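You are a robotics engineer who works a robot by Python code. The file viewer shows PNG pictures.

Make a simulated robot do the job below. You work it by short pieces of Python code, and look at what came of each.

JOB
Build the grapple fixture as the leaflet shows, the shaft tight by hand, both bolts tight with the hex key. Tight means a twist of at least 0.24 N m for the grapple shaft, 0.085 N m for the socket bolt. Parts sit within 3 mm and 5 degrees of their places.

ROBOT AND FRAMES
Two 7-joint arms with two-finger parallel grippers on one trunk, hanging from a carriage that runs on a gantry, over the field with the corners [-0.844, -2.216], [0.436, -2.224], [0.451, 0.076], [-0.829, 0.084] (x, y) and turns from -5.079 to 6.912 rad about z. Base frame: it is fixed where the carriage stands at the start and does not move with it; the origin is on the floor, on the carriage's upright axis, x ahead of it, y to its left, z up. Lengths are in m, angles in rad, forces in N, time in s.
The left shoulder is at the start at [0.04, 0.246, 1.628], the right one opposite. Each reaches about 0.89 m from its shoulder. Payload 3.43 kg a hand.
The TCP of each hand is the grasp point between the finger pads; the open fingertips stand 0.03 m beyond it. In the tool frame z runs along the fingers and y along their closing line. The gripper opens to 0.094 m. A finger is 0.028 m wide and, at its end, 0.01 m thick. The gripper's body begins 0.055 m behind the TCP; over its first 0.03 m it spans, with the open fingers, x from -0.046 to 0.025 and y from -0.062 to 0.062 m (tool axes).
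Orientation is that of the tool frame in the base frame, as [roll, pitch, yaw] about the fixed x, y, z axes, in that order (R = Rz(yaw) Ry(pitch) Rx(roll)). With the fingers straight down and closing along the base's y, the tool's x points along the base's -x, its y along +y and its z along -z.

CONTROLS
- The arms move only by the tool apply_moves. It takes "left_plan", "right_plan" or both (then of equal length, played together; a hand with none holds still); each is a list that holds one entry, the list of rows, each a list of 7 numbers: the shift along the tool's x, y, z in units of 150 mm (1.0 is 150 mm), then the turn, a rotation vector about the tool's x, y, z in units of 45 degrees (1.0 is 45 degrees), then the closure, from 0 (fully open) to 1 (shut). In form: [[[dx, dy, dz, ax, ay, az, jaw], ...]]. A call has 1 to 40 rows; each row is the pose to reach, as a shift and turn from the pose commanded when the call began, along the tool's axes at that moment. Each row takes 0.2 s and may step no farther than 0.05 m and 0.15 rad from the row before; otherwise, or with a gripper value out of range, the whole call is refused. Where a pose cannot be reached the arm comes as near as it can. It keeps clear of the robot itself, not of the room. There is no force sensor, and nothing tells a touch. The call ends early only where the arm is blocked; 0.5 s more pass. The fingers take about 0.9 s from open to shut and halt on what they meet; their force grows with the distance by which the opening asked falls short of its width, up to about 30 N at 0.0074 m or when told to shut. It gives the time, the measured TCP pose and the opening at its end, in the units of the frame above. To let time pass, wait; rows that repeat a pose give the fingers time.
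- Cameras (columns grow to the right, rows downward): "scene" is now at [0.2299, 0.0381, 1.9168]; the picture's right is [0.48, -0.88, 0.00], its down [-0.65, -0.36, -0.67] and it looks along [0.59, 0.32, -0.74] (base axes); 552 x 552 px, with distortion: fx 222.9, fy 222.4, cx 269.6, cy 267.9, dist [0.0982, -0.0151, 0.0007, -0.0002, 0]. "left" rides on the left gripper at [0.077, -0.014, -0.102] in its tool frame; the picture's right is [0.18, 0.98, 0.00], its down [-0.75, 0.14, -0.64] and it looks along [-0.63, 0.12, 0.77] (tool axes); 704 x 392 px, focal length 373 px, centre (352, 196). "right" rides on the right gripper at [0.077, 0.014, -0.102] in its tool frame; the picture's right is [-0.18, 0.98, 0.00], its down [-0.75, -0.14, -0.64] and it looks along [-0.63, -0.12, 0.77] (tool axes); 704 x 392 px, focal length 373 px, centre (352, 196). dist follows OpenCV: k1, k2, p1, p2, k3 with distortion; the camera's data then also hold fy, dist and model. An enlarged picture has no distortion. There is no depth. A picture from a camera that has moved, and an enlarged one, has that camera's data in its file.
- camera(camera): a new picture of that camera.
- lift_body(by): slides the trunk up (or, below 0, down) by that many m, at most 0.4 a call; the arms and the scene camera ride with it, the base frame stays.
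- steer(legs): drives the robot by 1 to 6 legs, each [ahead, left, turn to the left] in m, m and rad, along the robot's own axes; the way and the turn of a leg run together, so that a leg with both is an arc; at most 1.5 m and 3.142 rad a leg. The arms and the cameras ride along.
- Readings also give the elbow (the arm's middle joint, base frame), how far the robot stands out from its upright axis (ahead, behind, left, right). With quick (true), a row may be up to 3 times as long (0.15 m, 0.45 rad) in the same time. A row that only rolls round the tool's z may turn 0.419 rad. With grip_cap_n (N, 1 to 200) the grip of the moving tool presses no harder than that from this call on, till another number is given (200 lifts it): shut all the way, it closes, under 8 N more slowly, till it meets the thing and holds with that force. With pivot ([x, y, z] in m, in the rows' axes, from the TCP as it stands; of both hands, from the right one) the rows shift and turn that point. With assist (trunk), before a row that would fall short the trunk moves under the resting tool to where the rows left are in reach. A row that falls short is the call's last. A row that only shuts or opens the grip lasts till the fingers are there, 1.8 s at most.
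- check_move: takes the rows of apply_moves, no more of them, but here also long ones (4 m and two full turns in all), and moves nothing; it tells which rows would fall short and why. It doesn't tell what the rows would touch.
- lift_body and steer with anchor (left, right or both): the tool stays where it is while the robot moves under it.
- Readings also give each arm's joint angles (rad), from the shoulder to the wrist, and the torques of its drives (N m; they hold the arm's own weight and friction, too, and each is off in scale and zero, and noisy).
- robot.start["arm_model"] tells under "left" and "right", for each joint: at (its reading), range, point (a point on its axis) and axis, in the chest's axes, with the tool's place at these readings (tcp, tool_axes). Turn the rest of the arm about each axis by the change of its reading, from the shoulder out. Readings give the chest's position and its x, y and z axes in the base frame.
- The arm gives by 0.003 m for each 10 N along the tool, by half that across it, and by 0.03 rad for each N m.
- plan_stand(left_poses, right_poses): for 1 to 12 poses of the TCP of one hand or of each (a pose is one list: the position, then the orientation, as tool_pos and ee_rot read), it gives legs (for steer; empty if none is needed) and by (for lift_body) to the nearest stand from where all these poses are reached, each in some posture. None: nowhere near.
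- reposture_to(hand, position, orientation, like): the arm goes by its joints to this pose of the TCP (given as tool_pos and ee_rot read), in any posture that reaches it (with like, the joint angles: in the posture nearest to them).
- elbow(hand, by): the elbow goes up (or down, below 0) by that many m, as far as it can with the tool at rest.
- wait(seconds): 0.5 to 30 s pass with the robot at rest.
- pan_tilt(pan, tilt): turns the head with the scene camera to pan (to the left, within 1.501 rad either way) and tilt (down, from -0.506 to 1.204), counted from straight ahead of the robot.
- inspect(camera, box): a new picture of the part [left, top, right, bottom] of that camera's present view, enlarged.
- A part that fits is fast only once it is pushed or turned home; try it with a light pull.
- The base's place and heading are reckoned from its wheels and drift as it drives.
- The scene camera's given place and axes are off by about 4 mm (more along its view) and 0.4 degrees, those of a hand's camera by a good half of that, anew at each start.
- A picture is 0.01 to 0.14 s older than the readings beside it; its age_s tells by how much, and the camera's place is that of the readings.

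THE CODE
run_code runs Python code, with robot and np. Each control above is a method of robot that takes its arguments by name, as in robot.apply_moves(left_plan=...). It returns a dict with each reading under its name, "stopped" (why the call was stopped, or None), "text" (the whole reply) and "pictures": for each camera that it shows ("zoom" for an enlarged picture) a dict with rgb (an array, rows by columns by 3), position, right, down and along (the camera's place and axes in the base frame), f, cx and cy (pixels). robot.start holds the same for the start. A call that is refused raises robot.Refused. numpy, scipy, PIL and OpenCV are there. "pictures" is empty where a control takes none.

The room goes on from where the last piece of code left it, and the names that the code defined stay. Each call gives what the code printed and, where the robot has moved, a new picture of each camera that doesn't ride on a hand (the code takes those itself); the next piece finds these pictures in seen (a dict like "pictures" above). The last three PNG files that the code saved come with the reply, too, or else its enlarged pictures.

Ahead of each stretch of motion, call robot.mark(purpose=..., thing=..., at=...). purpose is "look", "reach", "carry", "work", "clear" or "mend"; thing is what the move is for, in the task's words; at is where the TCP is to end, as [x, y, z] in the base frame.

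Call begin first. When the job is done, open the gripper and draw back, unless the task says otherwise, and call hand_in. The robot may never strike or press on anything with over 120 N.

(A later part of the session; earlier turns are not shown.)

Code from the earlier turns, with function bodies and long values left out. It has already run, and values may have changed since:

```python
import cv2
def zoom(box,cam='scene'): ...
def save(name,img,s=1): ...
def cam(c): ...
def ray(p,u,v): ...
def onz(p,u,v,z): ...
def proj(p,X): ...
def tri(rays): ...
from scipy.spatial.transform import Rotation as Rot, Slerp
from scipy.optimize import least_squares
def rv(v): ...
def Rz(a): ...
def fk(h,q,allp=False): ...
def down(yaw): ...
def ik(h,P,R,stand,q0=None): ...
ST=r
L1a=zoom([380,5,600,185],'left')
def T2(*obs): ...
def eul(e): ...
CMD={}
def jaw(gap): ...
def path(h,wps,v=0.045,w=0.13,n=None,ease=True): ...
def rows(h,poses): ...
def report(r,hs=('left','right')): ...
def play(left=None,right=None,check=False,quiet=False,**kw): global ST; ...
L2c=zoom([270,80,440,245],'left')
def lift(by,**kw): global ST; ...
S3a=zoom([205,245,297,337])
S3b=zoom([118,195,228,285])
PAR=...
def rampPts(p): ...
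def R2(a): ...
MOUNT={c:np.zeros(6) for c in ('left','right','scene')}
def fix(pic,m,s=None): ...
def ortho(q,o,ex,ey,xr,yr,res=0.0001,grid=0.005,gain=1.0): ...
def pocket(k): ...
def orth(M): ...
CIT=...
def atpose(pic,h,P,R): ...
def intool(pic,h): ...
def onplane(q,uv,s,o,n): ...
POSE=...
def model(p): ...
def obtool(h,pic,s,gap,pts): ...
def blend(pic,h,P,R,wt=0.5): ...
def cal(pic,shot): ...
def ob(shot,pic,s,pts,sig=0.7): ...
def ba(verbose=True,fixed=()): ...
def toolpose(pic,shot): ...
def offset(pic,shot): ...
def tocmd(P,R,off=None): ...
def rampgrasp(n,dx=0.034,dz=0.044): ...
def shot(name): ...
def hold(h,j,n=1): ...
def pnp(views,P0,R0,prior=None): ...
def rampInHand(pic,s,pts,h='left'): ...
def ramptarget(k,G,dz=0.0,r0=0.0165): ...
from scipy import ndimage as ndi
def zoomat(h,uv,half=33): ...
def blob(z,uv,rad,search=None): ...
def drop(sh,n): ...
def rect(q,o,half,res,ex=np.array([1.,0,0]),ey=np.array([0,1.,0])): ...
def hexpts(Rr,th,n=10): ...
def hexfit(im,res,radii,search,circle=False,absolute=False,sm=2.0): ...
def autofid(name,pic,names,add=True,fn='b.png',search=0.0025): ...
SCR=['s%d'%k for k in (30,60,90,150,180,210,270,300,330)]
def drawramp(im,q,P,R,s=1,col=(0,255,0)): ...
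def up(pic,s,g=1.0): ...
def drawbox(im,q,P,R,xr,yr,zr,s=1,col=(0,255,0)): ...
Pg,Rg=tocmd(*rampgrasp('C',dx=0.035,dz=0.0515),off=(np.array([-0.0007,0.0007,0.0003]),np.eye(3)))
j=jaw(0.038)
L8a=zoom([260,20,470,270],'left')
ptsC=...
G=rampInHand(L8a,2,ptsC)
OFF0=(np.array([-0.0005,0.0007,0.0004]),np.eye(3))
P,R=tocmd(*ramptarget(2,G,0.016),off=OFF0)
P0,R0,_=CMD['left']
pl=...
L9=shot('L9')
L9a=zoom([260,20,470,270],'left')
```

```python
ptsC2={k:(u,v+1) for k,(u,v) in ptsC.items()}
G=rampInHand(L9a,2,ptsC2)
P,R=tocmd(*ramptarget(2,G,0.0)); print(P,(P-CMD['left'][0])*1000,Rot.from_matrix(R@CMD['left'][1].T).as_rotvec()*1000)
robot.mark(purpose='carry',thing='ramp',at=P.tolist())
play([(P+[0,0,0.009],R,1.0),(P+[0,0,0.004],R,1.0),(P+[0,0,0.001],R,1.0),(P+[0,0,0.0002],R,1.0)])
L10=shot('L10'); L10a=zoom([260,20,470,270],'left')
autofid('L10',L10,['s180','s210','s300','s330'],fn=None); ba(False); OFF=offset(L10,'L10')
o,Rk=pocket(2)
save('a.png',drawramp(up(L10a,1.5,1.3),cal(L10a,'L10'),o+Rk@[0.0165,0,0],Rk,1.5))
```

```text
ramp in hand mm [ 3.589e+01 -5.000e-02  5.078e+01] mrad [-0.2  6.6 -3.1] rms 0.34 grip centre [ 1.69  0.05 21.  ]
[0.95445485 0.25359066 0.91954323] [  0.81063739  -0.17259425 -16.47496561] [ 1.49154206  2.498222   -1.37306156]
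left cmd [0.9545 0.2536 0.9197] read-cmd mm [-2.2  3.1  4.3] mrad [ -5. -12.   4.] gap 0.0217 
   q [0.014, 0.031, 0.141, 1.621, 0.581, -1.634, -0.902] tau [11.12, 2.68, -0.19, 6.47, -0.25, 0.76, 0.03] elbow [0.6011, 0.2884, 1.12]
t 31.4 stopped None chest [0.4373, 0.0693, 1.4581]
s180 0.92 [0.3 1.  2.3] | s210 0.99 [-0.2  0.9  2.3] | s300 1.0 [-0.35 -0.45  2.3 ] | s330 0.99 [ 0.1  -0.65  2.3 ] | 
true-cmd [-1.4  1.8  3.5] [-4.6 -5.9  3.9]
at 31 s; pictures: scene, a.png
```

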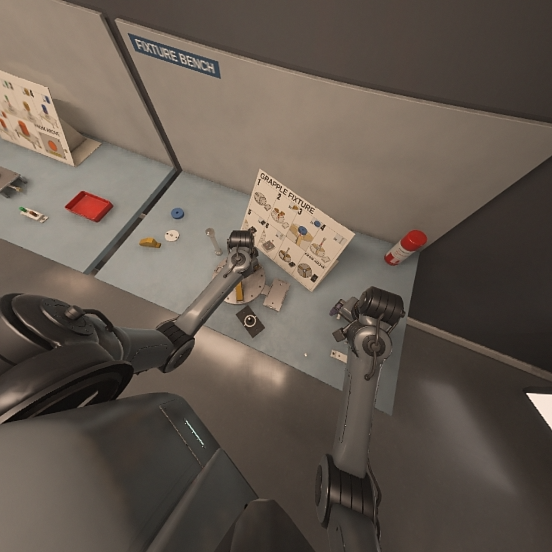

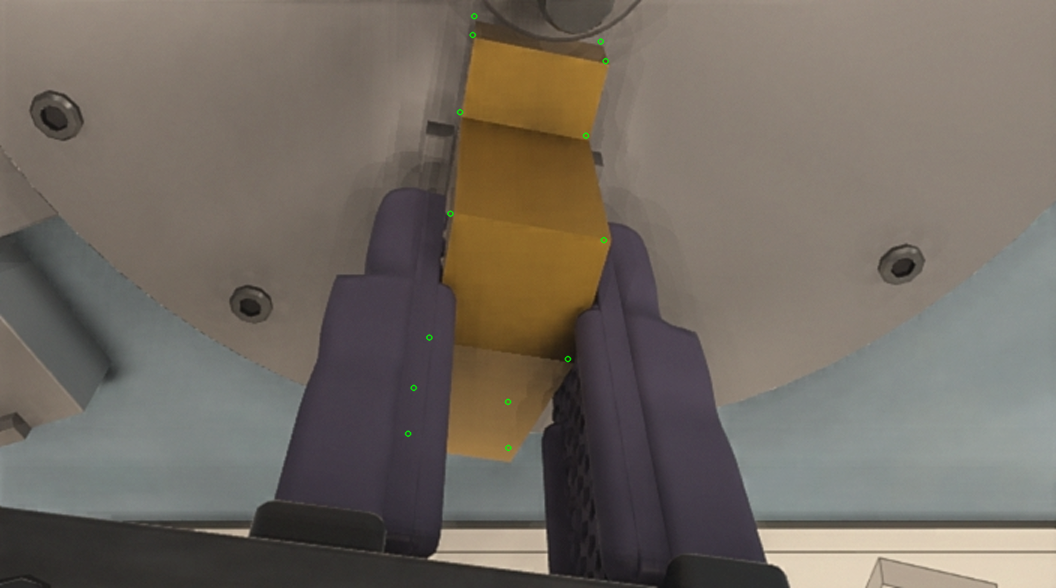

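```python
def edgefit(q,segs,P,R,span=6,it=3,prior=(0.003,0.003,0.003,0.05,0.05,0.05),dbg=None,n=12,dof=None):
    """segs: list of (A,B) in the object's frame; fit pose to colour edges"""
    img=ndi.gaussian_filter(q['rgb'].astype(float),(0.8,0.8,0)); P0,R0=P,R
    for k in range(it):
        Xs=[];Ns=[];Ts=[]
        for A,B in segs:
            X=np.array([A+(B-A)*t for t in np.linspace(0.1,0.9,n)]); uv=proj(q,X@R.T+P); d=uv[-1]-uv[0]; d/=np.linalg.norm(d); nn=np.array([-d[1],d[0]])
            sp=span if k==0 else max(2,span/2); ts=np.arange(-sp,sp+.01,0.25)
            for x,u in zip(X,uv):
                pr=0
                for o in (-2,0,2):
                    pp=u+ts[:,None]*nn+o*d-0.5
                    pr=pr+np.array([ndi.map_coordinates(img[:,:,c],[pp[:,1],pp[:,0]],order=1) for c in range(3)])
                g=np.linalg.norm(np.gradient(pr,axis=1),axis=0); i=np.argmax(g)
                if 0<i<len(ts)-1 and g[i]>1.5: Xs.append(x);Ns.append(nn);Ts.append(u+ts[i]*nn)
        Xs,Ns,Ts=map(np.array,(Xs,Ns,Ts))
        def f(x): return np.r_[((proj(q,Xs@(rv(x[3:])@R0).T+P0+x[:3])-Ts)*Ns).sum(1)/0.5,x/np.array(prior)]
        s=least_squares(f,np.zeros(6),x_scale=0.001,loss='cauchy',f_scale=1.0); P=P0+s.x[:3]; R=rv(s.x[3:])@R0
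    return P,R,np.median(np.abs(s.fun[:-6]))*0.5,Ts
ptsX={'botF-':(474,20),'toeF-':(473,38),'toeF+':(608,63),'root-':(461,117),'root+':(589,139),'topF-':(453,216),'topF+':(610,243),'tail+':(511,462)}
G2=rampInHand(L10a,1.5,ptsX)
Pt,Rt=toolpose(L10,'L10'); o,Rk=pocket(2)
Pr=Pt+Rt@G2[0]; Rr=Rt@G2[1]
for k in ('botF-','botF+','botB-','botB+'): print(k,(Rk.T@(Pr+Rr@rampPts(PAR)[k]-o)*1000).round(2))
ims=[]
for pic,sh,k in ((L1a,'L1',0),(L1a,'L1',2),(S3a,'S3',2)):
    o,Rk=pocket(k); ims.append(ortho(cal(pic,sh),o,Rk[:,0],Rk[:,1],(0.088,0.112),(-0.019,0.019),res=0.00007,grid=0.002,gain=1.5))
save('a.png',np.hstack(ims))
```

```text
ramp in hand mm [35.7  -0.41 50.54] mrad [  2.9 -13.2  -5.6] rms 0.31 grip centre [ 2.1  -0.14 20.1 ]
botF- [ 16.17 -10.99   3.04]
botF+ [16.06 10.93  2.96]
botB- [ 98.03 -10.59   5.1 ]
botB+ [97.93 11.33  5.02]
at 31 s; pictures: a.png
```

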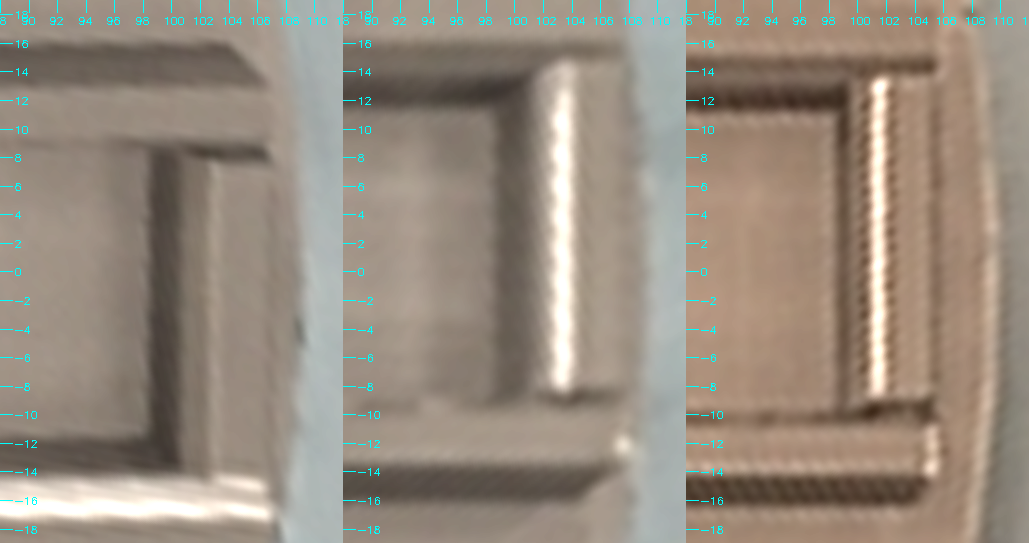

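```python
o,Rk=pocket(2); P0,R0,_=CMD['left']
robot.mark(purpose='mend',thing='ramp',at=(P0+Rk@[-0.0008,0,0]).tolist())
play([(P0+Rk@[-0.0003,0,0.004],R0,1.0),(P0+Rk@[-0.0008,0,0.0075],R0,1.0)])
def rampsegs():
    rp=rampPts(PAR)
    S=[('botF-','botF+'),('toeF-','toeF+'),('root-','root+'),('toeF+','root+'),('toeF-','root-'),('root+','topF+'),('root-','topF-'),('topF-','topF+')]
    out=[(rp[a],rp[b]) for a,b in S]
    out.append((rp['tail+'],0.55*rp['tail-']+0.45*rp['tail+'])); out.append((rp['tail+'],0.5*(rp['tail+']+rp['topB+'])))
    out.append((0.8*rp['topB+']+0.2*rp['topB-'],0.25*rp['topB+']+0.75*rp['topB-']))
    return out
def rampcheck(name,k,G):
    pic=shot(name); z=zoom([260,20,470,270],'left')
    autofid(name,pic,SCR,fn=None); ba(False); off=offset(pic,name)
    P,R,e,Ts=edgefit(intool(z,'left'),rampsegs(),*G,span=5)
    print('in hand',(P*1000).round(2),(Rot.from_matrix(R@np.diag([-1,1,-1])).as_rotvec()*1000).round(1),'med',round(e,2))
    Pt,Rt=toolpose(pic,name); o,Rk=pocket(k); Pr=Pt+Rt@P; Rr=Rt@R
    for n in ('botF-','botF+','botB-','botB+'): print(n,(Rk.T@(Pr+Rr@rampPts(PAR)[n]-o)*1000).round(2),end=' ')
    im=drawramp(up(z,1.5,1.3),intool(z,'left'),P,R,1.5)
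    for t in Ts: im[int(t[1]*1.5),int(t[0]*1.5)]=(255,0,0)
    save('a.png',im[:,300:760]); print()
    return (P,R),off
G,OFF=rampcheck('L11',2,G2)
```

```text
left cmd [0.9538 0.254  0.9272] read-cmd mm [-2.5  3.7  0.1] mrad [-3. -4.  5.] gap 0.0216 
   q [0.012, 0.044, 0.129, 1.63, 0.585, -1.653, -0.894] tau [11.18, 2.87, 0.86, 9.25, -0.09, -0.08, -0.04] elbow [0.6001, 0.2899, 1.1239]
t 32.2 stopped None chest [0.4376, 0.0688, 1.4579]
s180 0.92 [0.3  0.45 2.4 ] | s210 0.98 [0.5  0.55 2.3 ] | s270 0.18 [-0.6  1.9  2.3] | s300 0.99 [0.7  1.05 2.3 ] | s330 0.98 [0.65 1.25 2.4 ] | 
true-cmd [-0.6  1.1 -0.1] [-1.3 -2.9  3. ]
in hand [35.16 -0.24 51.6 ] [  3.7 -30.9  -1.4] med 0.21
botF- [ 16.76 -11.09   5.85] botF+ [16.77 10.83  5.77] botB- [ 98.57 -11.12   9.01] botB+ [98.58 10.8   8.94]
at 32 s; pictures: scene, a.png
```

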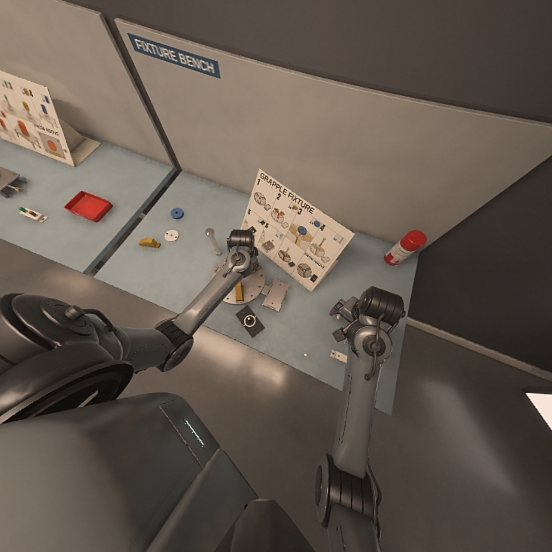

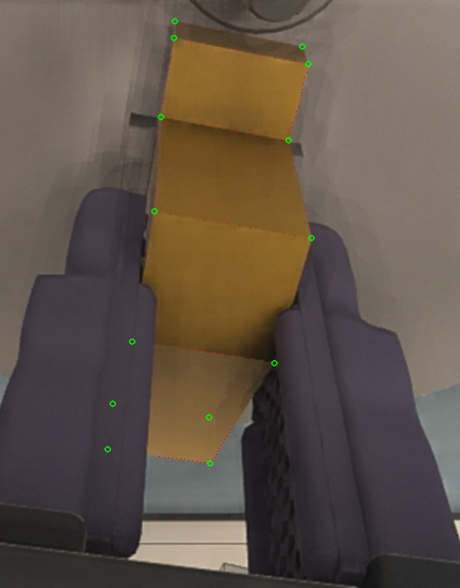

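```python
P,R=tocmd(*ramptarget(2,G,0.0,r0=0.0157)); print(P,(P-CMD['left'][0])*1000,Rot.from_matrix(R@CMD['left'][1].T).as_rotvec()*1000)
robot.mark(purpose='carry',thing='ramp',at=P.tolist())
play([(P+[0,0,0.0075],R,1.0),(P+[0,0,0.004],R,1.0),(P+[0,0,0.0015],R,1.0),(P+[0,0,0.0003],R,1.0)])
G,OFF=rampcheck('L12',2,G)
```

```text
[0.95453676 0.25350671 0.92007665] [ 0.77198429 -0.48866529 -7.16657761] [22.56682462 31.52543911  0.40043089]
left cmd [0.9545 0.2535 0.9204] read-cmd mm [-2.5  2.7  1.2] mrad [-2.  4.  5.] gap 0.0216 
   q [0.033, 0.07, 0.098, 1.581, 0.583, -1.672, -0.864] tau [12.22, 3.11, 1.26, 8.78, -0.1, 0.01, -0.02] elbow [0.6109, 0.2965, 1.1232]
t 33.2 stopped None chest [0.4375, 0.0687, 1.458]
s180 0.94 [-0.35  0.2   2.3 ] | s210 0.98 [-0.2  0.1  2.3] | s270 0.09 [-1.85  0.65  2.4 ] | s300 0.99 [-0.05  0.25  2.3 ] | s330 0.97 [-0.05  0.3   2.4 ] | 
true-cmd [-0.6  1.1  0.2] [-0.8  1.6  2.5]
in hand [35.06 -0.16 51.79] [  1.6 -31.5  -2.2] med 0.05
botF- [ 15.59 -10.95   0.55] botF+ [15.59 10.97  0.55] botB- [ 97.46 -10.92   0.26] botB+ [97.46 10.99  0.26]
at 33 s; pictures: scene, a.png
```

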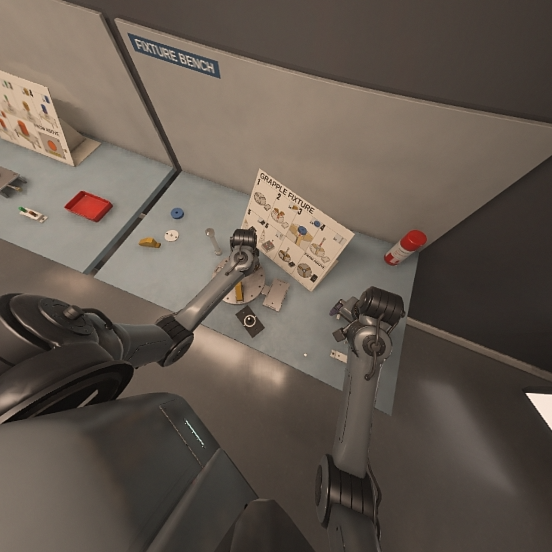

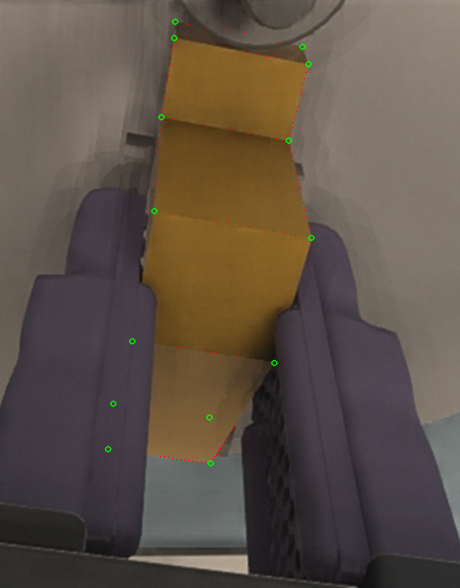

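```python
P0,R0,_=CMD['left']
Pg,Rg=tocmd(*rampgrasp('B',dx=0.035,dz=0.0515),off=(np.array([-0.0009,0.0009,0.0003]),np.eye(3))); print(Pg)
j=jaw(0.038)
pl=hold('left',j)+path('left',[(P0+[0,0,0.04],None,j),([0.905,0.305,0.98],down(-0.2),j),([0.855,0.43,0.985],down(0.5),j),([0.885,0.61,0.975],down(1.35),j),(Pg+[-0.001,-0.003,0.045],Rg,j),(Pg,Rg,j)],w=0.14)
pl=[(P,R,j) for P,R,_ in pl]
play(pl,check=True)
print(min(np.hypot(p[0]-PAR['shx'],p[1]-PAR['shy']) for p,_,_ in pl),[p.round(3) for p,_,_ in pl[-5:]])
robot.mark(purpose='reach',thing='ramp',at=Pg.tolist())
play(pl+[(Pg,Rg,j),(Pg,Rg,1.0)],grip_cap_n=20)
L13=shot('L13'); z=zoom([260,20,470,270],'left')
P,R,e,Ts=edgefit(intool(z,'left'),rampsegs(),np.array([0.0357,0,0.0513]),np.diag([-1.,1,-1]),span=9,it=4); G=(P,R)
print('in hand',(P*1000).round(2),(Rot.from_matrix(R@np.diag([-1,1,-1])).as_rotvec()*1000).round(1),'med',round(e,2))
save('a.png',drawramp(up(z,1.5,1.3),intool(z,'left'),P,R,1.5)[:,300:760])
```

```text
[0.90932527 0.70202525 0.90070326]
21 rows: left hand would fall short: row 4, 5, 6, 7, 8, 9, 10, 11, 12, 13, 14, 15, 16, 17, 18, 19, 20, 21 (row 4: the arm would meet the robot's body; short by 0.016 m and 0.052 rad; another posture of the arm reaches the last pose; with assist the robot looks for a place from which the rows are in reach)
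0.1296056855963958 [array([0.895, 0.651, 0.969]), array([0.903, 0.681, 0.961]), array([0.908, 0.698, 0.947]), array([0.909, 0.702, 0.92 ]), array([0.909, 0.702, 0.901])]
left cmd [0.9093 0.702  0.9007] read-cmd mm [  20.  -424.5   74.3] mrad [   -9.    18. -2189.] gap 0.0374 
   q [-0.052, 0.18, 0.042, 1.801, 0.721, -1.838, -0.749] tau [10.19, 5.22, 1.97, 8.28, -0.14, -0.17, 0.0] elbow [0.5939, 0.3387, 1.1241]
t 35.1 stopped None chest [0.4376, 0.0688, 1.4581]
in hand [33.09  1.4  48.92] [-28.4 -31.3 156.7] med 0.32
at 35 s; pictures: scene, a.png
```

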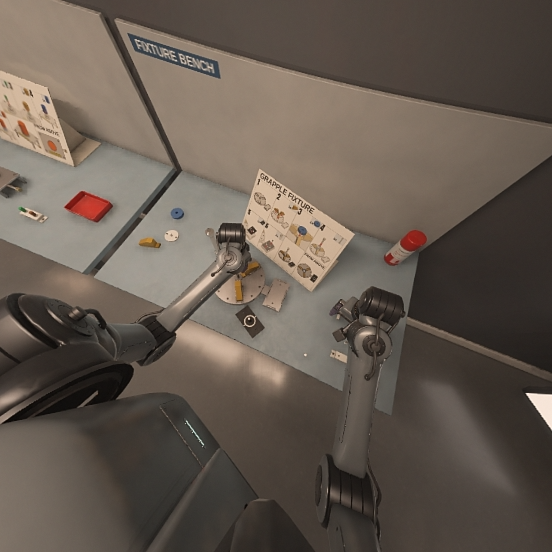

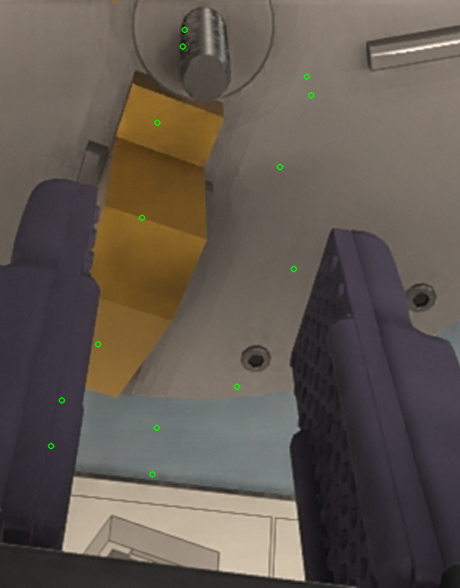

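```python
print(ST['text'].split('time_s')[0])
def resync(h,jw,r=None):
    r=r or ST
    CMD[h]=[np.array(r[h+'_tool_pos'])-np.array([-0.0018,0.002,0.0008]),eul(r[h+'_ee_rot']),jw]
resync('left',jaw(0.038))
L13=shot('L13'); autofid('L13',L13,SCR+['hF'],fn=None,search=0.0035); ba(False); OFF=offset(L13,'L13')
Pt,Rt=toolpose(L13,'L13'); CMD['left'][0]=Pt-np.array([-0.0007,0.001,0.0004]); CMD['left'][1]=rv([0.001,0,-0.002])@Rt
print(CMD['left'][0],Rot.from_matrix(CMD['left'][1]@down(0).T).as_rotvec())
_play=play
def play(left=None,right=None,check=False,quiet=False,force=False,**kw):
    pl={h:p for h,p in (('left',left),('right',right)) if p}
    N=max(len(p) for p in pl.values())
    args={h+'_plan':[rows(h,p+[p[-1]]*(N-len(p)))] for h,p in pl.items()}
    t=robot.check_move(**args)['text']
    if check: print(N,'rows:',t); return 'every row' in t
    if 'every row' not in t and not force: raise RuntimeError(t)
    r=_play(left,right,quiet=quiet,**kw)
    if 'short' in r['text'].split('time_s')[0]: print('SHORT',r['text'].split('time_s')[0])
    return r
j=jaw(0.038)
for zz in (0.965,0.958):
    pl=path('left',[([0.885,0.33,zz],down(-0.05),j),([0.855,0.44,zz],down(0.55),j),([0.885,0.61,zz],down(1.4),j),(Pg+[-0.001,-0.003,0.042],Rg,j),(Pg,Rg,j)],w=0.14)
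    if play(pl,check=True): break
print(min(np.hypot(p[0]-PAR['shx'],p[1]-PAR['shy']) for p,_,_ in pl),[p.round(3) for p,_,_ in pl[-5:]])
```

```text
s180 0.9 [-0.65 -0.45  2.3 ] | s210 0.98 [-0.55 -0.4   2.3 ] | s270 0.97 [-0.55 -0.15  2.3 ] | s300 0.99 [-0.7  -0.15  2.3 ] | s330 0.97 [-0.85 -0.2   2.3 ] | hF 0.94 [-0.65 -0.5   3.2 ] | 
true-cmd [0.2 0.3 0.4] [ 0.9  0.4 -1.7]
[0.93201524 0.27482398 0.97420263] [ 0.00926583  0.01567904 -0.36428832]
18 rows: left hand would fall short: row 1, 2, 3, 4, 5, 6, 7, 8, 9, 10, 11, 12, 13, 14, 15, 16, 17, 18 (row 1: the arm would meet the robot's body; short by 0.017 m and 0.07 rad; another posture of the arm reaches the last pose; with assist the robot looks for a place from which the rows are in reach)
18 rows: left hand would fall short: row 4 (row 4: the arm would meet the robot's body; short by 0.018 m and 0.087 rad; another posture of the arm reaches the last pose; with assist the robot looks for a place from which the rows are in reach)
0.12948497235413833 [array([0.892, 0.641, 0.957]), array([0.902, 0.676, 0.952]), array([0.908, 0.698, 0.944]), array([0.909, 0.701, 0.92 ]), array([0.909, 0.702, 0.901])]
at 35 s; pictures: scene, 161_zoom.png, 162_zoom.png, 163_zoom.png
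```

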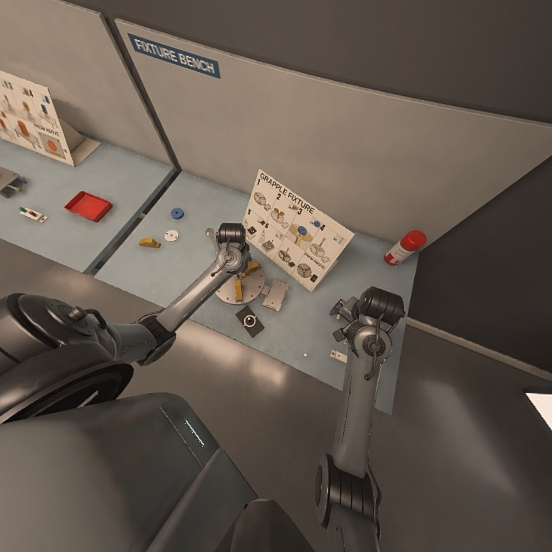

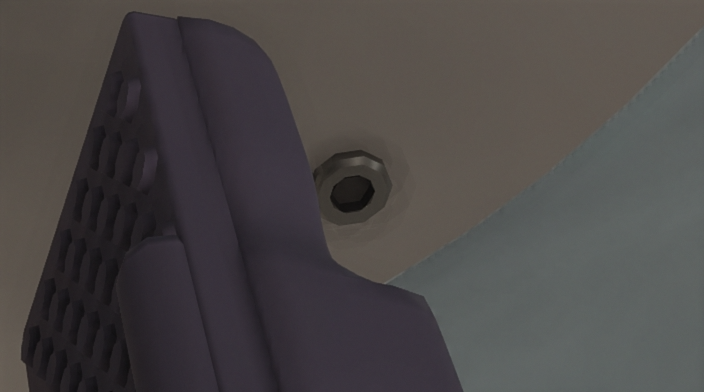

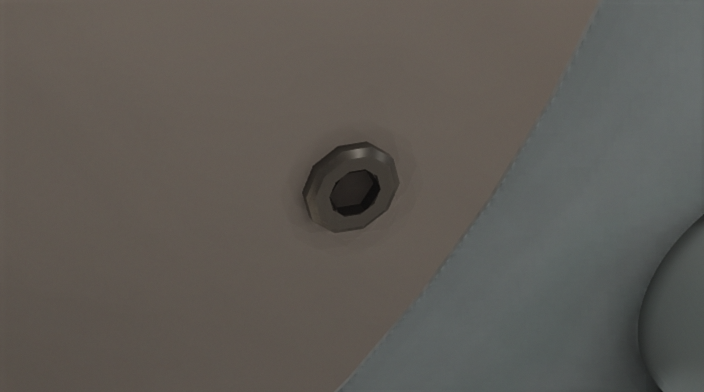

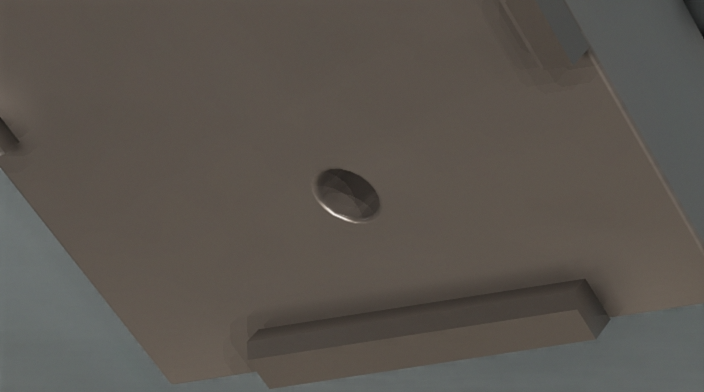

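```python
def lean(yaw,t,az=0.0): # fingers lean by t toward the direction az
    return rv(np.array([np.sin(az),-np.cos(az),0])*t)@down(yaw)
def tiny(): save('t.png',np.zeros((8,8,3)))
for tl in (0.1,0.15,0.2):
    pl=path('left',[([0.895,0.325,0.965],lean(-0.1,tl),j),([0.865,0.44,0.965],lean(0.55,tl,0.3),j),([0.888,0.61,0.962],lean(1.4,tl/2,0.6),j),(Pg+[-0.001,-0.003,0.042],Rg,j),(Pg,Rg,j)],w=0.14)
    if play(pl,check=True): break
robot.mark(purpose='reach',thing='ramp',at=Pg.tolist())
play(pl+[(Pg,Rg,j)])
L14=shot('L14'); z=zoom([260,20,470,270],'left')
P,R,e,Ts=edgefit(intool(z,'left'),rampsegs(),np.array([0.0357,0,0.0513]),np.diag([-1.,1,-1]),span=12,it=4); G=(P,R)
print('in hand',(P*1000).round(2),(Rot.from_matrix(R@np.diag([-1,1,-1])).as_rotvec()*1000).round(1),'med',round(e,2))
save('a.png',drawramp(up(z,1.5,1.3),intool(z,'left'),P,R,1.5)[:,300:760])
```

```text
18 rows: every row is in reach
left cmd [0.9093 0.702  0.9007] read-cmd mm [-5.4  2.2 -1. ] mrad [-2.  3.  7.] gap 0.0374 
   q [0.429, 0.536, 1.267, 0.705, 0.859, -1.222, 0.059] tau [8.9, 17.63, -1.6, 8.29, -0.06, -0.01, -0.04] elbow [0.7434, 0.4279, 1.2106]
t 39.2 stopped None chest [0.4388, 0.0677, 1.4568]
in hand [36.07 -1.74 49.4 ] [ 5.1 -0.4  5.2] med 0.24
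at 39 s; pictures: scene, a.png
```

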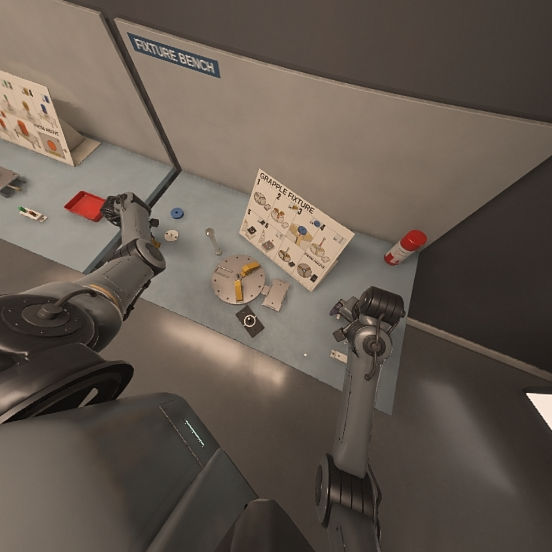

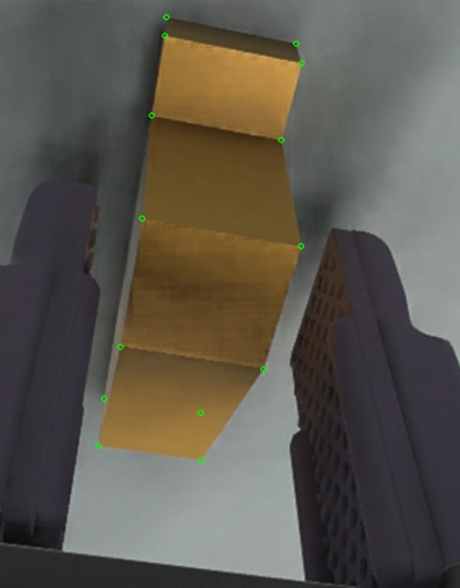

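```python
P0,R0,_=CMD['left']; P1=P0+R0@[0,-0.0017,-0.002]
play([(P1,R0,j),(P1,R0,1.0)],grip_cap_n=20)
G=(np.array([0.036,0,0.0514]),np.diag([-1.,1,-1]))
P,R=tocmd(*ramptarget(0,G,0.016,r0=0.016),off=(np.array([-0.0015,0.001,-0.0005]),np.eye(3))); print(P)
pl=path('left',[(P1+[-0.001,-0.003,0.035],None,None),([0.885,0.60,0.955],down(1.75),None),([0.868,0.45,0.958],down(1.65),None),(P+[-0.006,0.012,0.016],down(1.575),None),(P,R,None)],v=0.042)
print(min(np.hypot(p[0]-PAR['shx'],p[1]-PAR['shy']) for p,_,_ in pl),[p.round(3) for p,_,_ in pl[-5:]])
robot.mark(purpose='carry',thing='ramp',at=(P-[0,0,0.016]).tolist())
play(pl)
G,OFF=rampcheck('L15',0,G)
```

```text
left cmd [0.911  0.7025 0.9027] read-cmd mm [-4.   3.  -0.8] mrad [-1.  1.  7.] gap 0.0216 
   q [0.433, 0.539, 1.262, 0.703, 0.86, -1.223, 0.059] tau [9.3, 17.61, -1.47, 8.16, -0.11, -0.06, -0.02] elbow [0.7431, 0.4297, 1.2112]
t 40.7 stopped None chest [0.4388, 0.0677, 1.4568]
[0.91046526 0.33207797 0.93731291]
0.10904762925321179 [array([0.869, 0.44 , 0.958]), array([0.879, 0.4  , 0.957]), array([0.896, 0.362, 0.955]), array([0.907, 0.34 , 0.95 ]), array([0.91 , 0.332, 0.937])]
left cmd [0.9105 0.3321 0.9373] read-cmd mm [-2.1  3.6  0.3] mrad [-5.  5. 10.] gap 0.0216 
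   q [-0.082, 0.148, 0.145, 1.71, 1.117, -1.752, 0.677] tau [8.7, 6.22, 2.18, 9.17, 0.03, -0.12, -0.02] elbow [0.5825, 0.3359, 1.121]
t 43.6 stopped None chest [0.4382, 0.0678, 1.4581]
s30 0.25 [-2.5  -1.15  2.4 ] | s60 0.93 [-0.05  0.2   2.3 ] | s90 0.94 [-0.05  0.1   2.3 ] | s300 0.97 [ 0.6  -0.05  2.4 ] | s330 0.94 [0.45 0.25 2.3 ] | 
true-cmd [-1.7  1.4 -0.7] [-3.   1.4  5.5]
in hand [3.623e+01 4.000e-02 5.157e+01] [-1.5 -0.2  1.2] med 0.23
botF- [ 16.08 -10.83  15.76] botF+ [15.98 11.09 15.82] botB- [ 97.95 -10.46  15.53] botB+ [97.85 11.45 15.6 ]
at 44 s; pictures: scene, a.png
```

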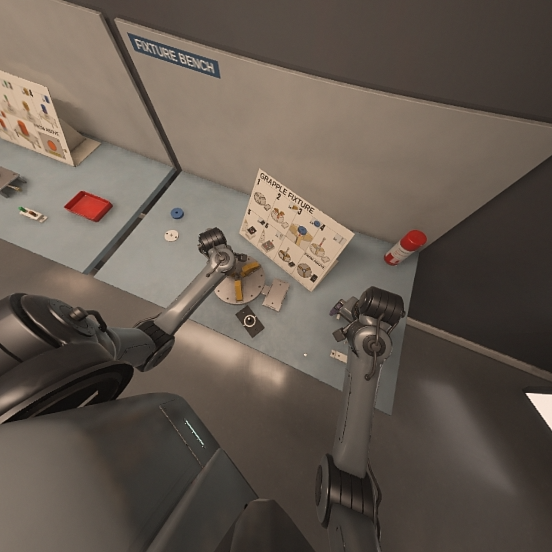

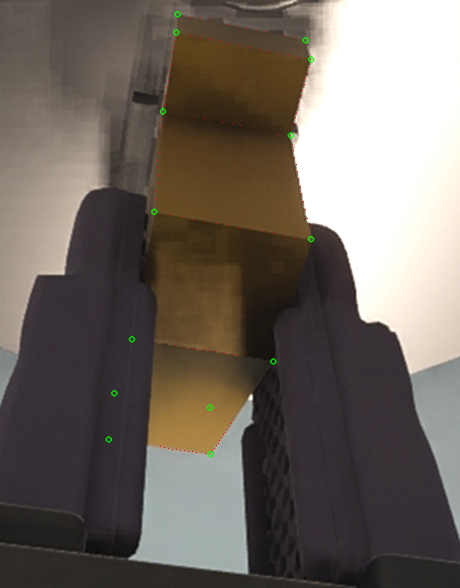

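```python
P,R=tocmd(*ramptarget(0,G,0.0,r0=0.0158)); print(P,(P-CMD['left'][0])*1000,Rot.from_matrix(R@CMD['left'][1].T).as_rotvec()*1000)
robot.mark(purpose='carry',thing='ramp',at=P.tolist())
play([(P+[0,0,0.009],R,1.0),(P+[0,0,0.004],R,1.0),(P+[0,0,0.0015],R,1.0),(P+[0,0,0.0003],R,1.0)])
G,OFF=rampcheck('L16',0,G)
S4=cam('scene'); S4a=zoom([140,180,232,272]); S4b=zoom([205,245,297,337]); 
q=cal(S3b,'S3'); c=np.array([PAR['hubx'],PAR['huby'],PAR['H']+PAR['hubt']])
ims=[ortho(cal(L2c,'L2'),c,np.array([1.,0,0]),np.array([0,1.,0]),(-0.04,0.035),(-0.04,0.035),res=0.00012,gain=1.5),ortho(q,c,np.array([1.,0,0]),np.array([0,1.,0]),(-0.04,0.035),(-0.04,0.035),res=0.00012,gain=1.5)]
save('b.png',np.hstack(ims))
```

```text
[0.91060536 0.33170067 0.92164538] [  0.14010124  -0.37729449 -15.66752741] [ 2.75570081 -2.8806608  -4.46167478]
left cmd [0.9106 0.3317 0.9219] read-cmd mm [-4.1  2.4  1.4] mrad [-8. -4.  3.] gap 0.0216 
   q [-0.065, 0.082, 0.199, 1.67, 1.105, -1.677, 0.616] tau [9.69, 5.1, 1.51, 8.91, -0.11, 0.02, -0.03] elbow [0.5805, 0.3128, 1.1193]
t 44.5 stopped None chest [0.4382, 0.0677, 1.4581]
s30 0.3 [-2.5  -1.15  2.4 ] | s60 0.93 [0.05 0.4  2.3 ] | s90 0.94 [0.05 0.2  2.4 ] | s300 0.98 [0.85 0.35 2.4 ] | s330 0.95 [0.7  0.55 2.3 ] | 
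true-cmd [-1.9  1.  -0.6] [-3.8 -0.8  2.1]
in hand [36.33 -0.11 51.37] [3.6 0.5 0.9] med 0.24
botF- [ 15.27 -10.8    0.73] botF+ [15.34 11.11  0.57] botB- [ 97.14 -11.05   0.61] botB+ [97.2  10.86  0.45]
at 44 s; pictures: scene, a.png, b.png
```

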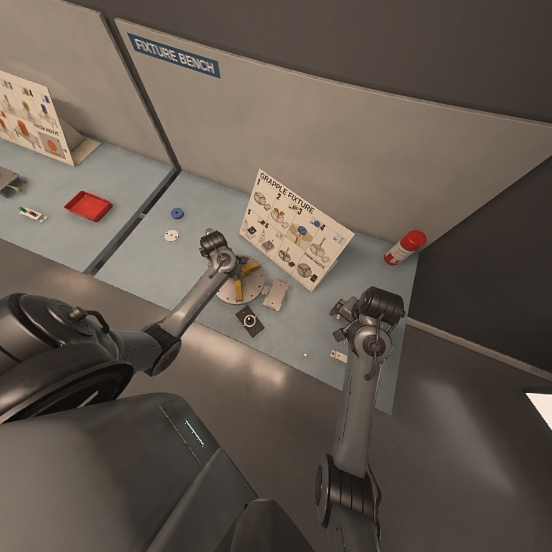

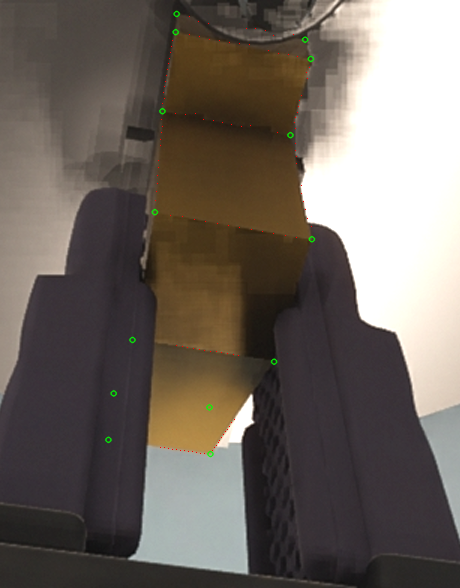

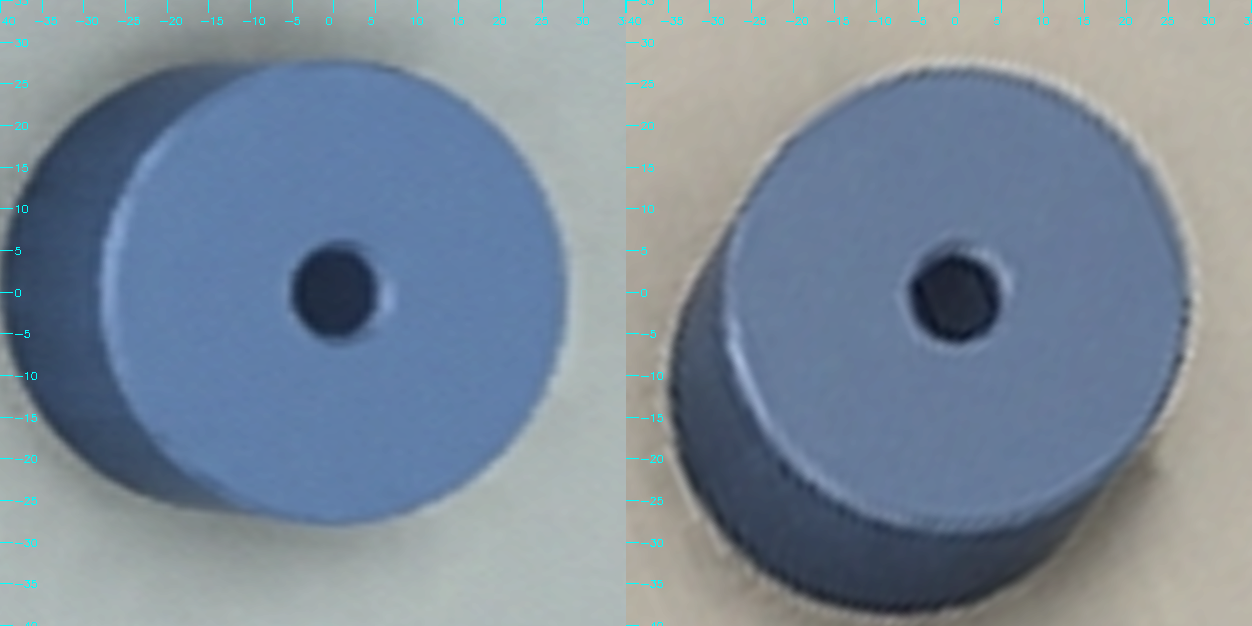

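```python
P0,R0,_=CMD['left']; o,Rk=pocket(0)
P0=P0+Rk@[0.0008,0,-0.0002]
hubc=np.array([PAR['hubx']+0.0003,PAR['huby']-0.0002,PAR['H']])
AZ=0.64; TL=0.14
def hubgrasp(c,az,tl,edge=0.0036,low=0.002):
    R=lean(az,tl,az); f=np.array([np.cos(az),np.sin(az),0])
    far=c+f*edge+[0,0,low+0.0276*np.sin(tl)]   # far tip corner of the pads
    return far-R@[-0.0138,0,0.03],R
Pg,Rg=hubgrasp(hubc,AZ,TL); print(Pg)
j=jaw(0.038); j2=jaw(0.074)
Ph=Pg+[0,0,0.028+0.128]
pl=[(P0,R0,1.0),(P0,R0,j)]+[(P,R,jj) for P,R,jj in path('left',[(P0+[0,0,0.04],None,j),([0.875,0.42,0.975],down(1.5),j),([0.905,0.54,0.99],lean(1.2,0.1,AZ),jaw(0.05)),([1.0,0.63,1.025],lean(0.85,TL,AZ),j2),(Ph,Rg,j2)])]
pl[2:]=[(P,R,min(jj,j)) for P,R,jj in pl[2:]]
play(pl,check=True); print(min(np.hypot(p[0]-PAR['shx'],p[1]-PAR['shy']) for p,_,_ in pl))
play(pl+[(Ph-[0,0,0.015],Rg,j2),(Ph-[0,0,0.03],Rg,j2)],check=True)
print(ik('left',Pg,Rg,(0.4397,0.067,-0.351,1.33)))
```

```text
[1.08309348 0.68201925 0.88302955]
16 rows: every row is in reach
0.10995007362059547
18 rows: every row is in reach
(array([ 0.499917  ,  0.76798841,  0.74857456,  0.59272385, -0.48119842,
       -1.30410432,  0.46349631]), np.float64(4.065821691180234e-06), np.float64(1.140147762654612))
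at 44 s; pictures: scene
```

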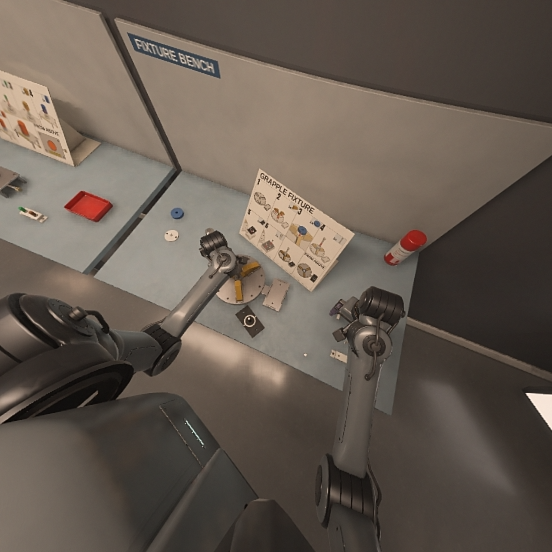

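```python
robot.mark(purpose='reach',thing='hub',at=Pg.tolist())
play(pl)
L17=shot('L17'); L17a=zoom([250,20,470,200],'left')
lift(-0.128)
L18=shot('L18'); L18a=zoom([240,30,480,250],'left')
save('a.png',L18a['rgb'],1.6)
S5=cam('scene'); S5a=zoom([190,235,290,335]); save('b.png',S5a['rgb'],1.8)
```

```text
left cmd [1.0831 0.682  1.039 ] read-cmd mm [-4.3  3.  -1. ] mrad [-5. -1.  6.] gap 0.0735 
   q [0.581, 0.641, 0.806, 0.747, 0.374, -1.435, -0.361] tau [13.78, 17.28, -0.15, 9.38, -0.05, 0.05, 0.0] elbow [0.7857, 0.4367, 1.2556]
t 48.5 stopped None chest [0.4383, 0.0677, 1.4581]
left cmd [1.0831 0.682  0.911 ] read-cmd mm [-4.6  4.4 -1.3] mrad [-3.  0.  9.] gap 0.0735 
   q [0.588, 0.639, 0.81, 0.735, 0.4, -1.422, -0.387] tau [14.44, 17.18, -0.09, 8.76, -0.16, 0.12, 0.05] elbow [0.7853, 0.4382, 1.1302]
right cmd [ 0.8558 -0.1367  0.9306] read-cmd mm [-1.   2.5  1. ] mrad [0. 2. 0.] gap 0.094 
   q [0.257, -0.082, -0.476, 1.691, 0.12, -1.958, 0.37] tau [12.51, -8.45, -0.6, 8.38, -0.01, 0.0, -0.11] elbow [0.5091, -0.1789, 1.0137]
t 50.6 stopped None chest [0.4391, 0.069, 1.3323]
at 51 s; pictures: scene, a.png, b.png
```

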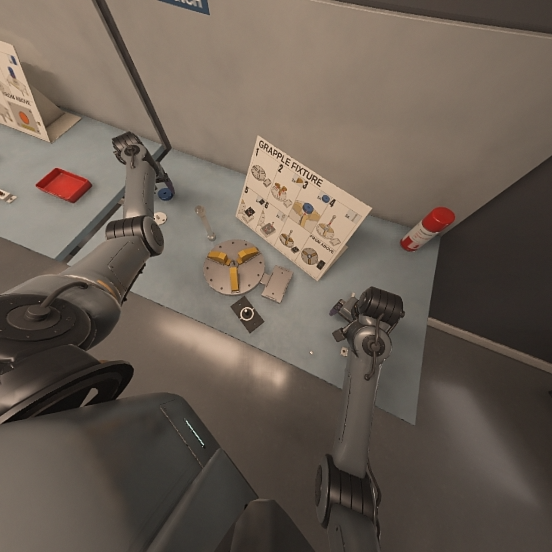

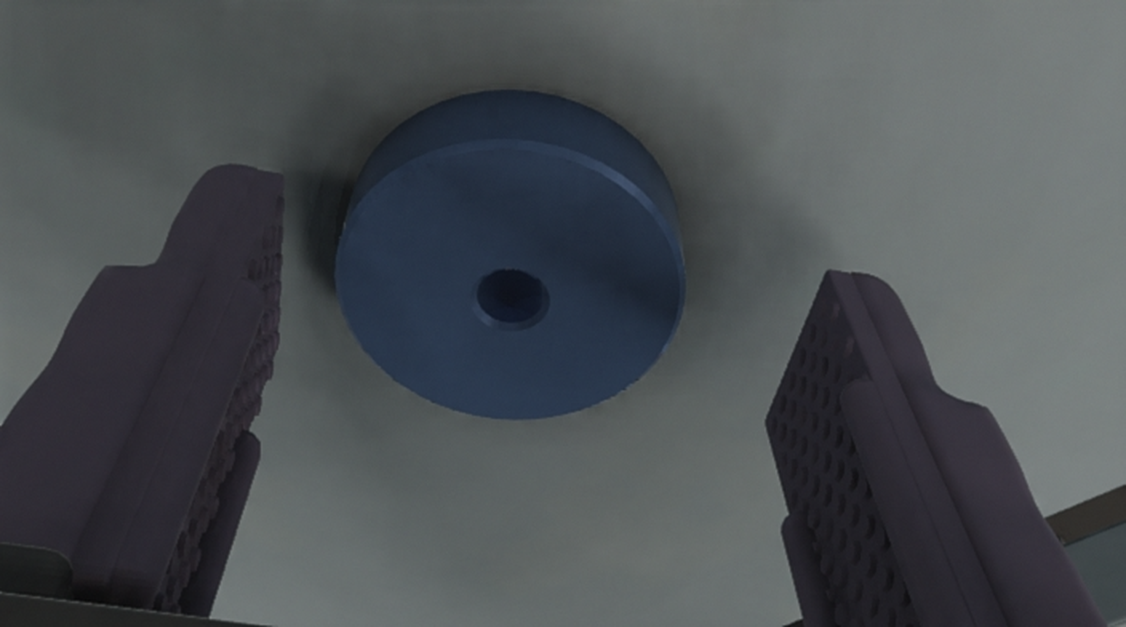

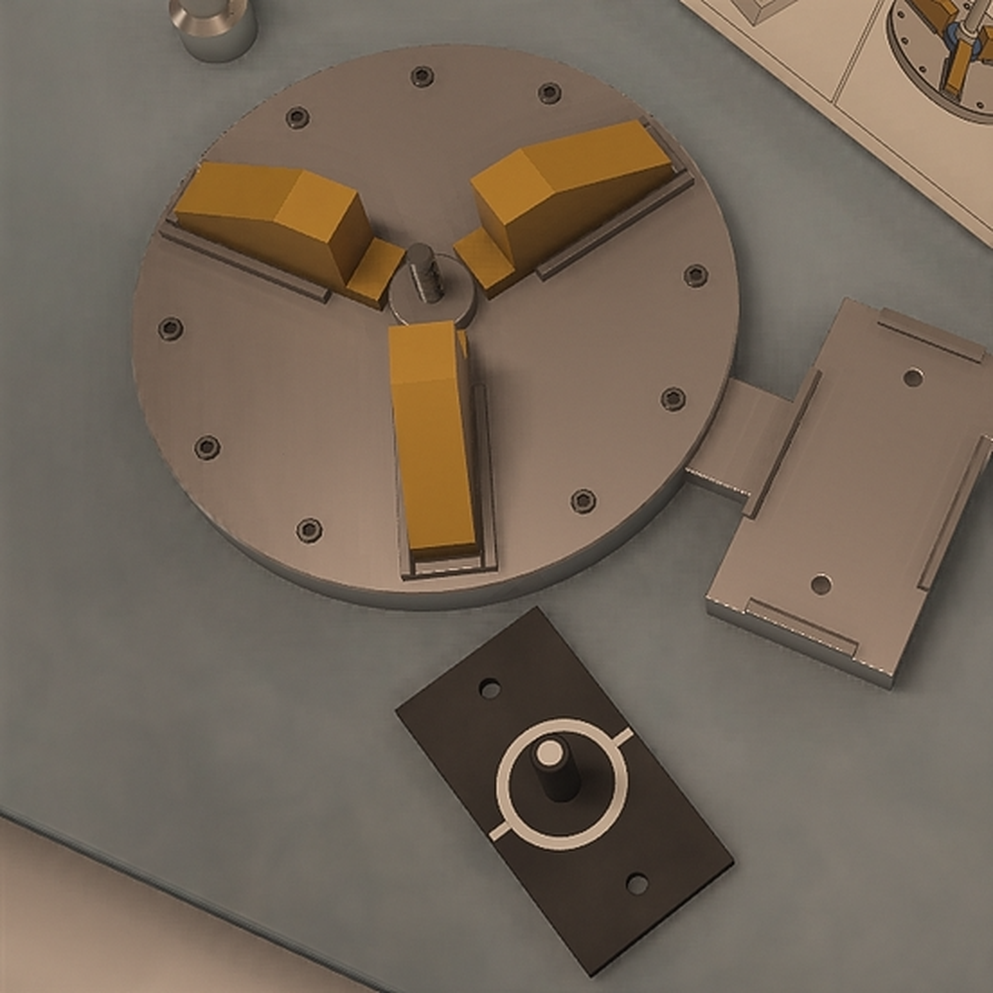

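```python
def circ(c,r,a0=0,a1=360,n=40,R=np.eye(3)):
    a=np.radians(np.linspace(a0,a1,n)); return np.array(c)+(np.c_[np.cos(a),np.sin(a),0*a]*r)@R.T
def curvefit(fun,x0,sig,span=6,it=3,thr=1.2,show=None,gain=1.5,crop=None,s_=1.5):
    """fun(x)-> list of (q, pts3d); fits x so that curves lie on colour edges"""
    x=np.array(x0,float); imgs={}
    for k in range(it):
        T=[]
        for ci,(q,X) in enumerate(fun(x)):
            key=id(q['rgb'])
            if key not in imgs: imgs[key]=ndi.gaussian_filter(q['rgb'].astype(float),(0.9,0.9,0))
            img=imgs[key]; uv=proj(q,X); d=np.gradient(uv,axis=0); d/=np.linalg.norm(d,axis=1)[:,None]+1e-12; nn=np.c_[-d[:,1],d[:,0]]
            sp=span if k==0 else max(2,span/(1+k)); ts=np.arange(-sp,sp+.01,0.25); idx=[];tt=[]
            for i,u in enumerate(uv):
                if not(2<u[0]<img.shape[1]-2 and 2<u[1]<img.shape[0]-2): continue
                pr=0
                for o in (-1.5,0,1.5):
                    pp=u+ts[:,None]*nn[i]+o*d[i]-0.5
                    pr=pr+np.array([ndi.map_coordinates(img[:,:,c],[pp[:,1],pp[:,0]],order=1,mode='nearest') for c in range(3)])
                g=np.linalg.norm(np.gradient(pr,axis=1),axis=0); m=np.argmax(g)
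                if 0<m<len(ts)-1 and g[m]>thr: idx.append(i); tt.append(u+ts[m]*nn[i])
            T.append((np.array(idx,int),nn[idx],np.array(tt).reshape(-1,2)))
        def f(x): return np.concatenate([((proj(q,X)[i]-t)*n_).sum(1)/0.6 for (q,X),(i,n_,t) in zip(fun(x),T)]+[(x-x0)/np.array(sig)])
        s=least_squares(f,x,x_scale=np.array(sig),loss='cauchy',f_scale=1.5); x=s.x
    if show:
        ims={}
        for (q,X),(i,n_,t) in zip(fun(x),T):
            im=ims.setdefault(id(q['rgb']),up(q,s_,gain))
            for u in proj(q,X)*s_: cv2.circle(im,(int(u[0]*16-8),int(u[1]*16-8)),12,(0,255,0),-1,cv2.LINE_AA,4)
        ims=list(ims.values())
        if crop: ims=[im[int(c[1]*s_):int(c[3]*s_),int(c[0]*s_):int(c[2]*s_)] for im,c in zip(ims,crop)]
        hh=max(im.shape[0] for im in ims); save(show,np.hstack([np.pad(im,((0,hh-im.shape[0]),(0,0),(0,0))) for im in ims]))
    print('n',len(s.fun)-len(x),'med px',round(np.median(np.abs(s.fun[:-len(x)]))*0.6,2))
    return x
def readpose(pic,h):
    t,Rc=CIT[h]; A=orth(np.c_[pic['right'],pic['down'],pic['along']]); R=A@Rc.T; return pic['position']-R@t,R
for nme,pic in (('L17',L17),('L18',L18)): print(nme,(readpose(pic,'left')[0]-POSE[nme][0])*1000)
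dP=np.array([-0.0028,0.0018,-0.0008]); dR=rv([-0.003,0,0.005])
CMD['left'][0]=CMD['left'][0]+dP; CMD['left'][1]=dR@CMD['left'][1]
for nme in ('L17','L18'): POSE[nme]=(POSE[nme][0]+dP,dR@POSE[nme][1])
q17=fix(atpose(L17a,'left',*POSE['L17']),MOUNT['left']); q18=fix(atpose(L18a,'left',*POSE['L18']),MOUNT['left'])
def hubcurves(q,c,Ro,t,az,R=np.eye(3),rh=0.0064):
    a=np.degrees(az); ch=0.001; c=np.array(c)
    return [(q,circ(c+R@[0,0,t-ch/2],Ro-ch/2+0.0002,a-70,a+70,30,R)),(q,circ(c+R@[0,0,ch],Ro,a+130,a+230,25,R)),(q,circ(c+R@[0,0,t],rh,a+120,a+240,12,R))]
def fun(x):
    c=x[:3]; return hubcurves(q18,c,x[3],x[4],AZ,rh=x[5])+hubcurves(q17,c+x[6:9],x[3],x[4],AZ,rh=x[5])
o0=onz(q18,511/1.6,299/1.6,PAR['H']+0.0155); print(o0,hubc)
x=curvefit(fun,[o0[0],o0[1],PAR['H'],0.028,0.0158,0.0064,0,0,0],[.003,.003,.003,.001,.001,.001,.0005,.0005,.0005],span=8,show='a.png',crop=[(190,30,450,290),(200,0,480,260)],s_=2)
print(x.round(4)); HUB=x
```

```text
L17 [-4.21738882  3.79050494 -0.71692751]
L18 [-3.18680491  2.21589125 -1.74699874]
[1.09503844 0.69008618 0.86489738] [1.09452436 0.69053005 0.84939738]
n 97 med px 0.15
[ 1.0953e+00  6.9020e-01  8.4880e-01  2.8200e-02  1.5900e-02  6.0000e-03
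 -5.0000e-04  5.0000e-04  0.0000e+00]
at 51 s; pictures: a.png
```

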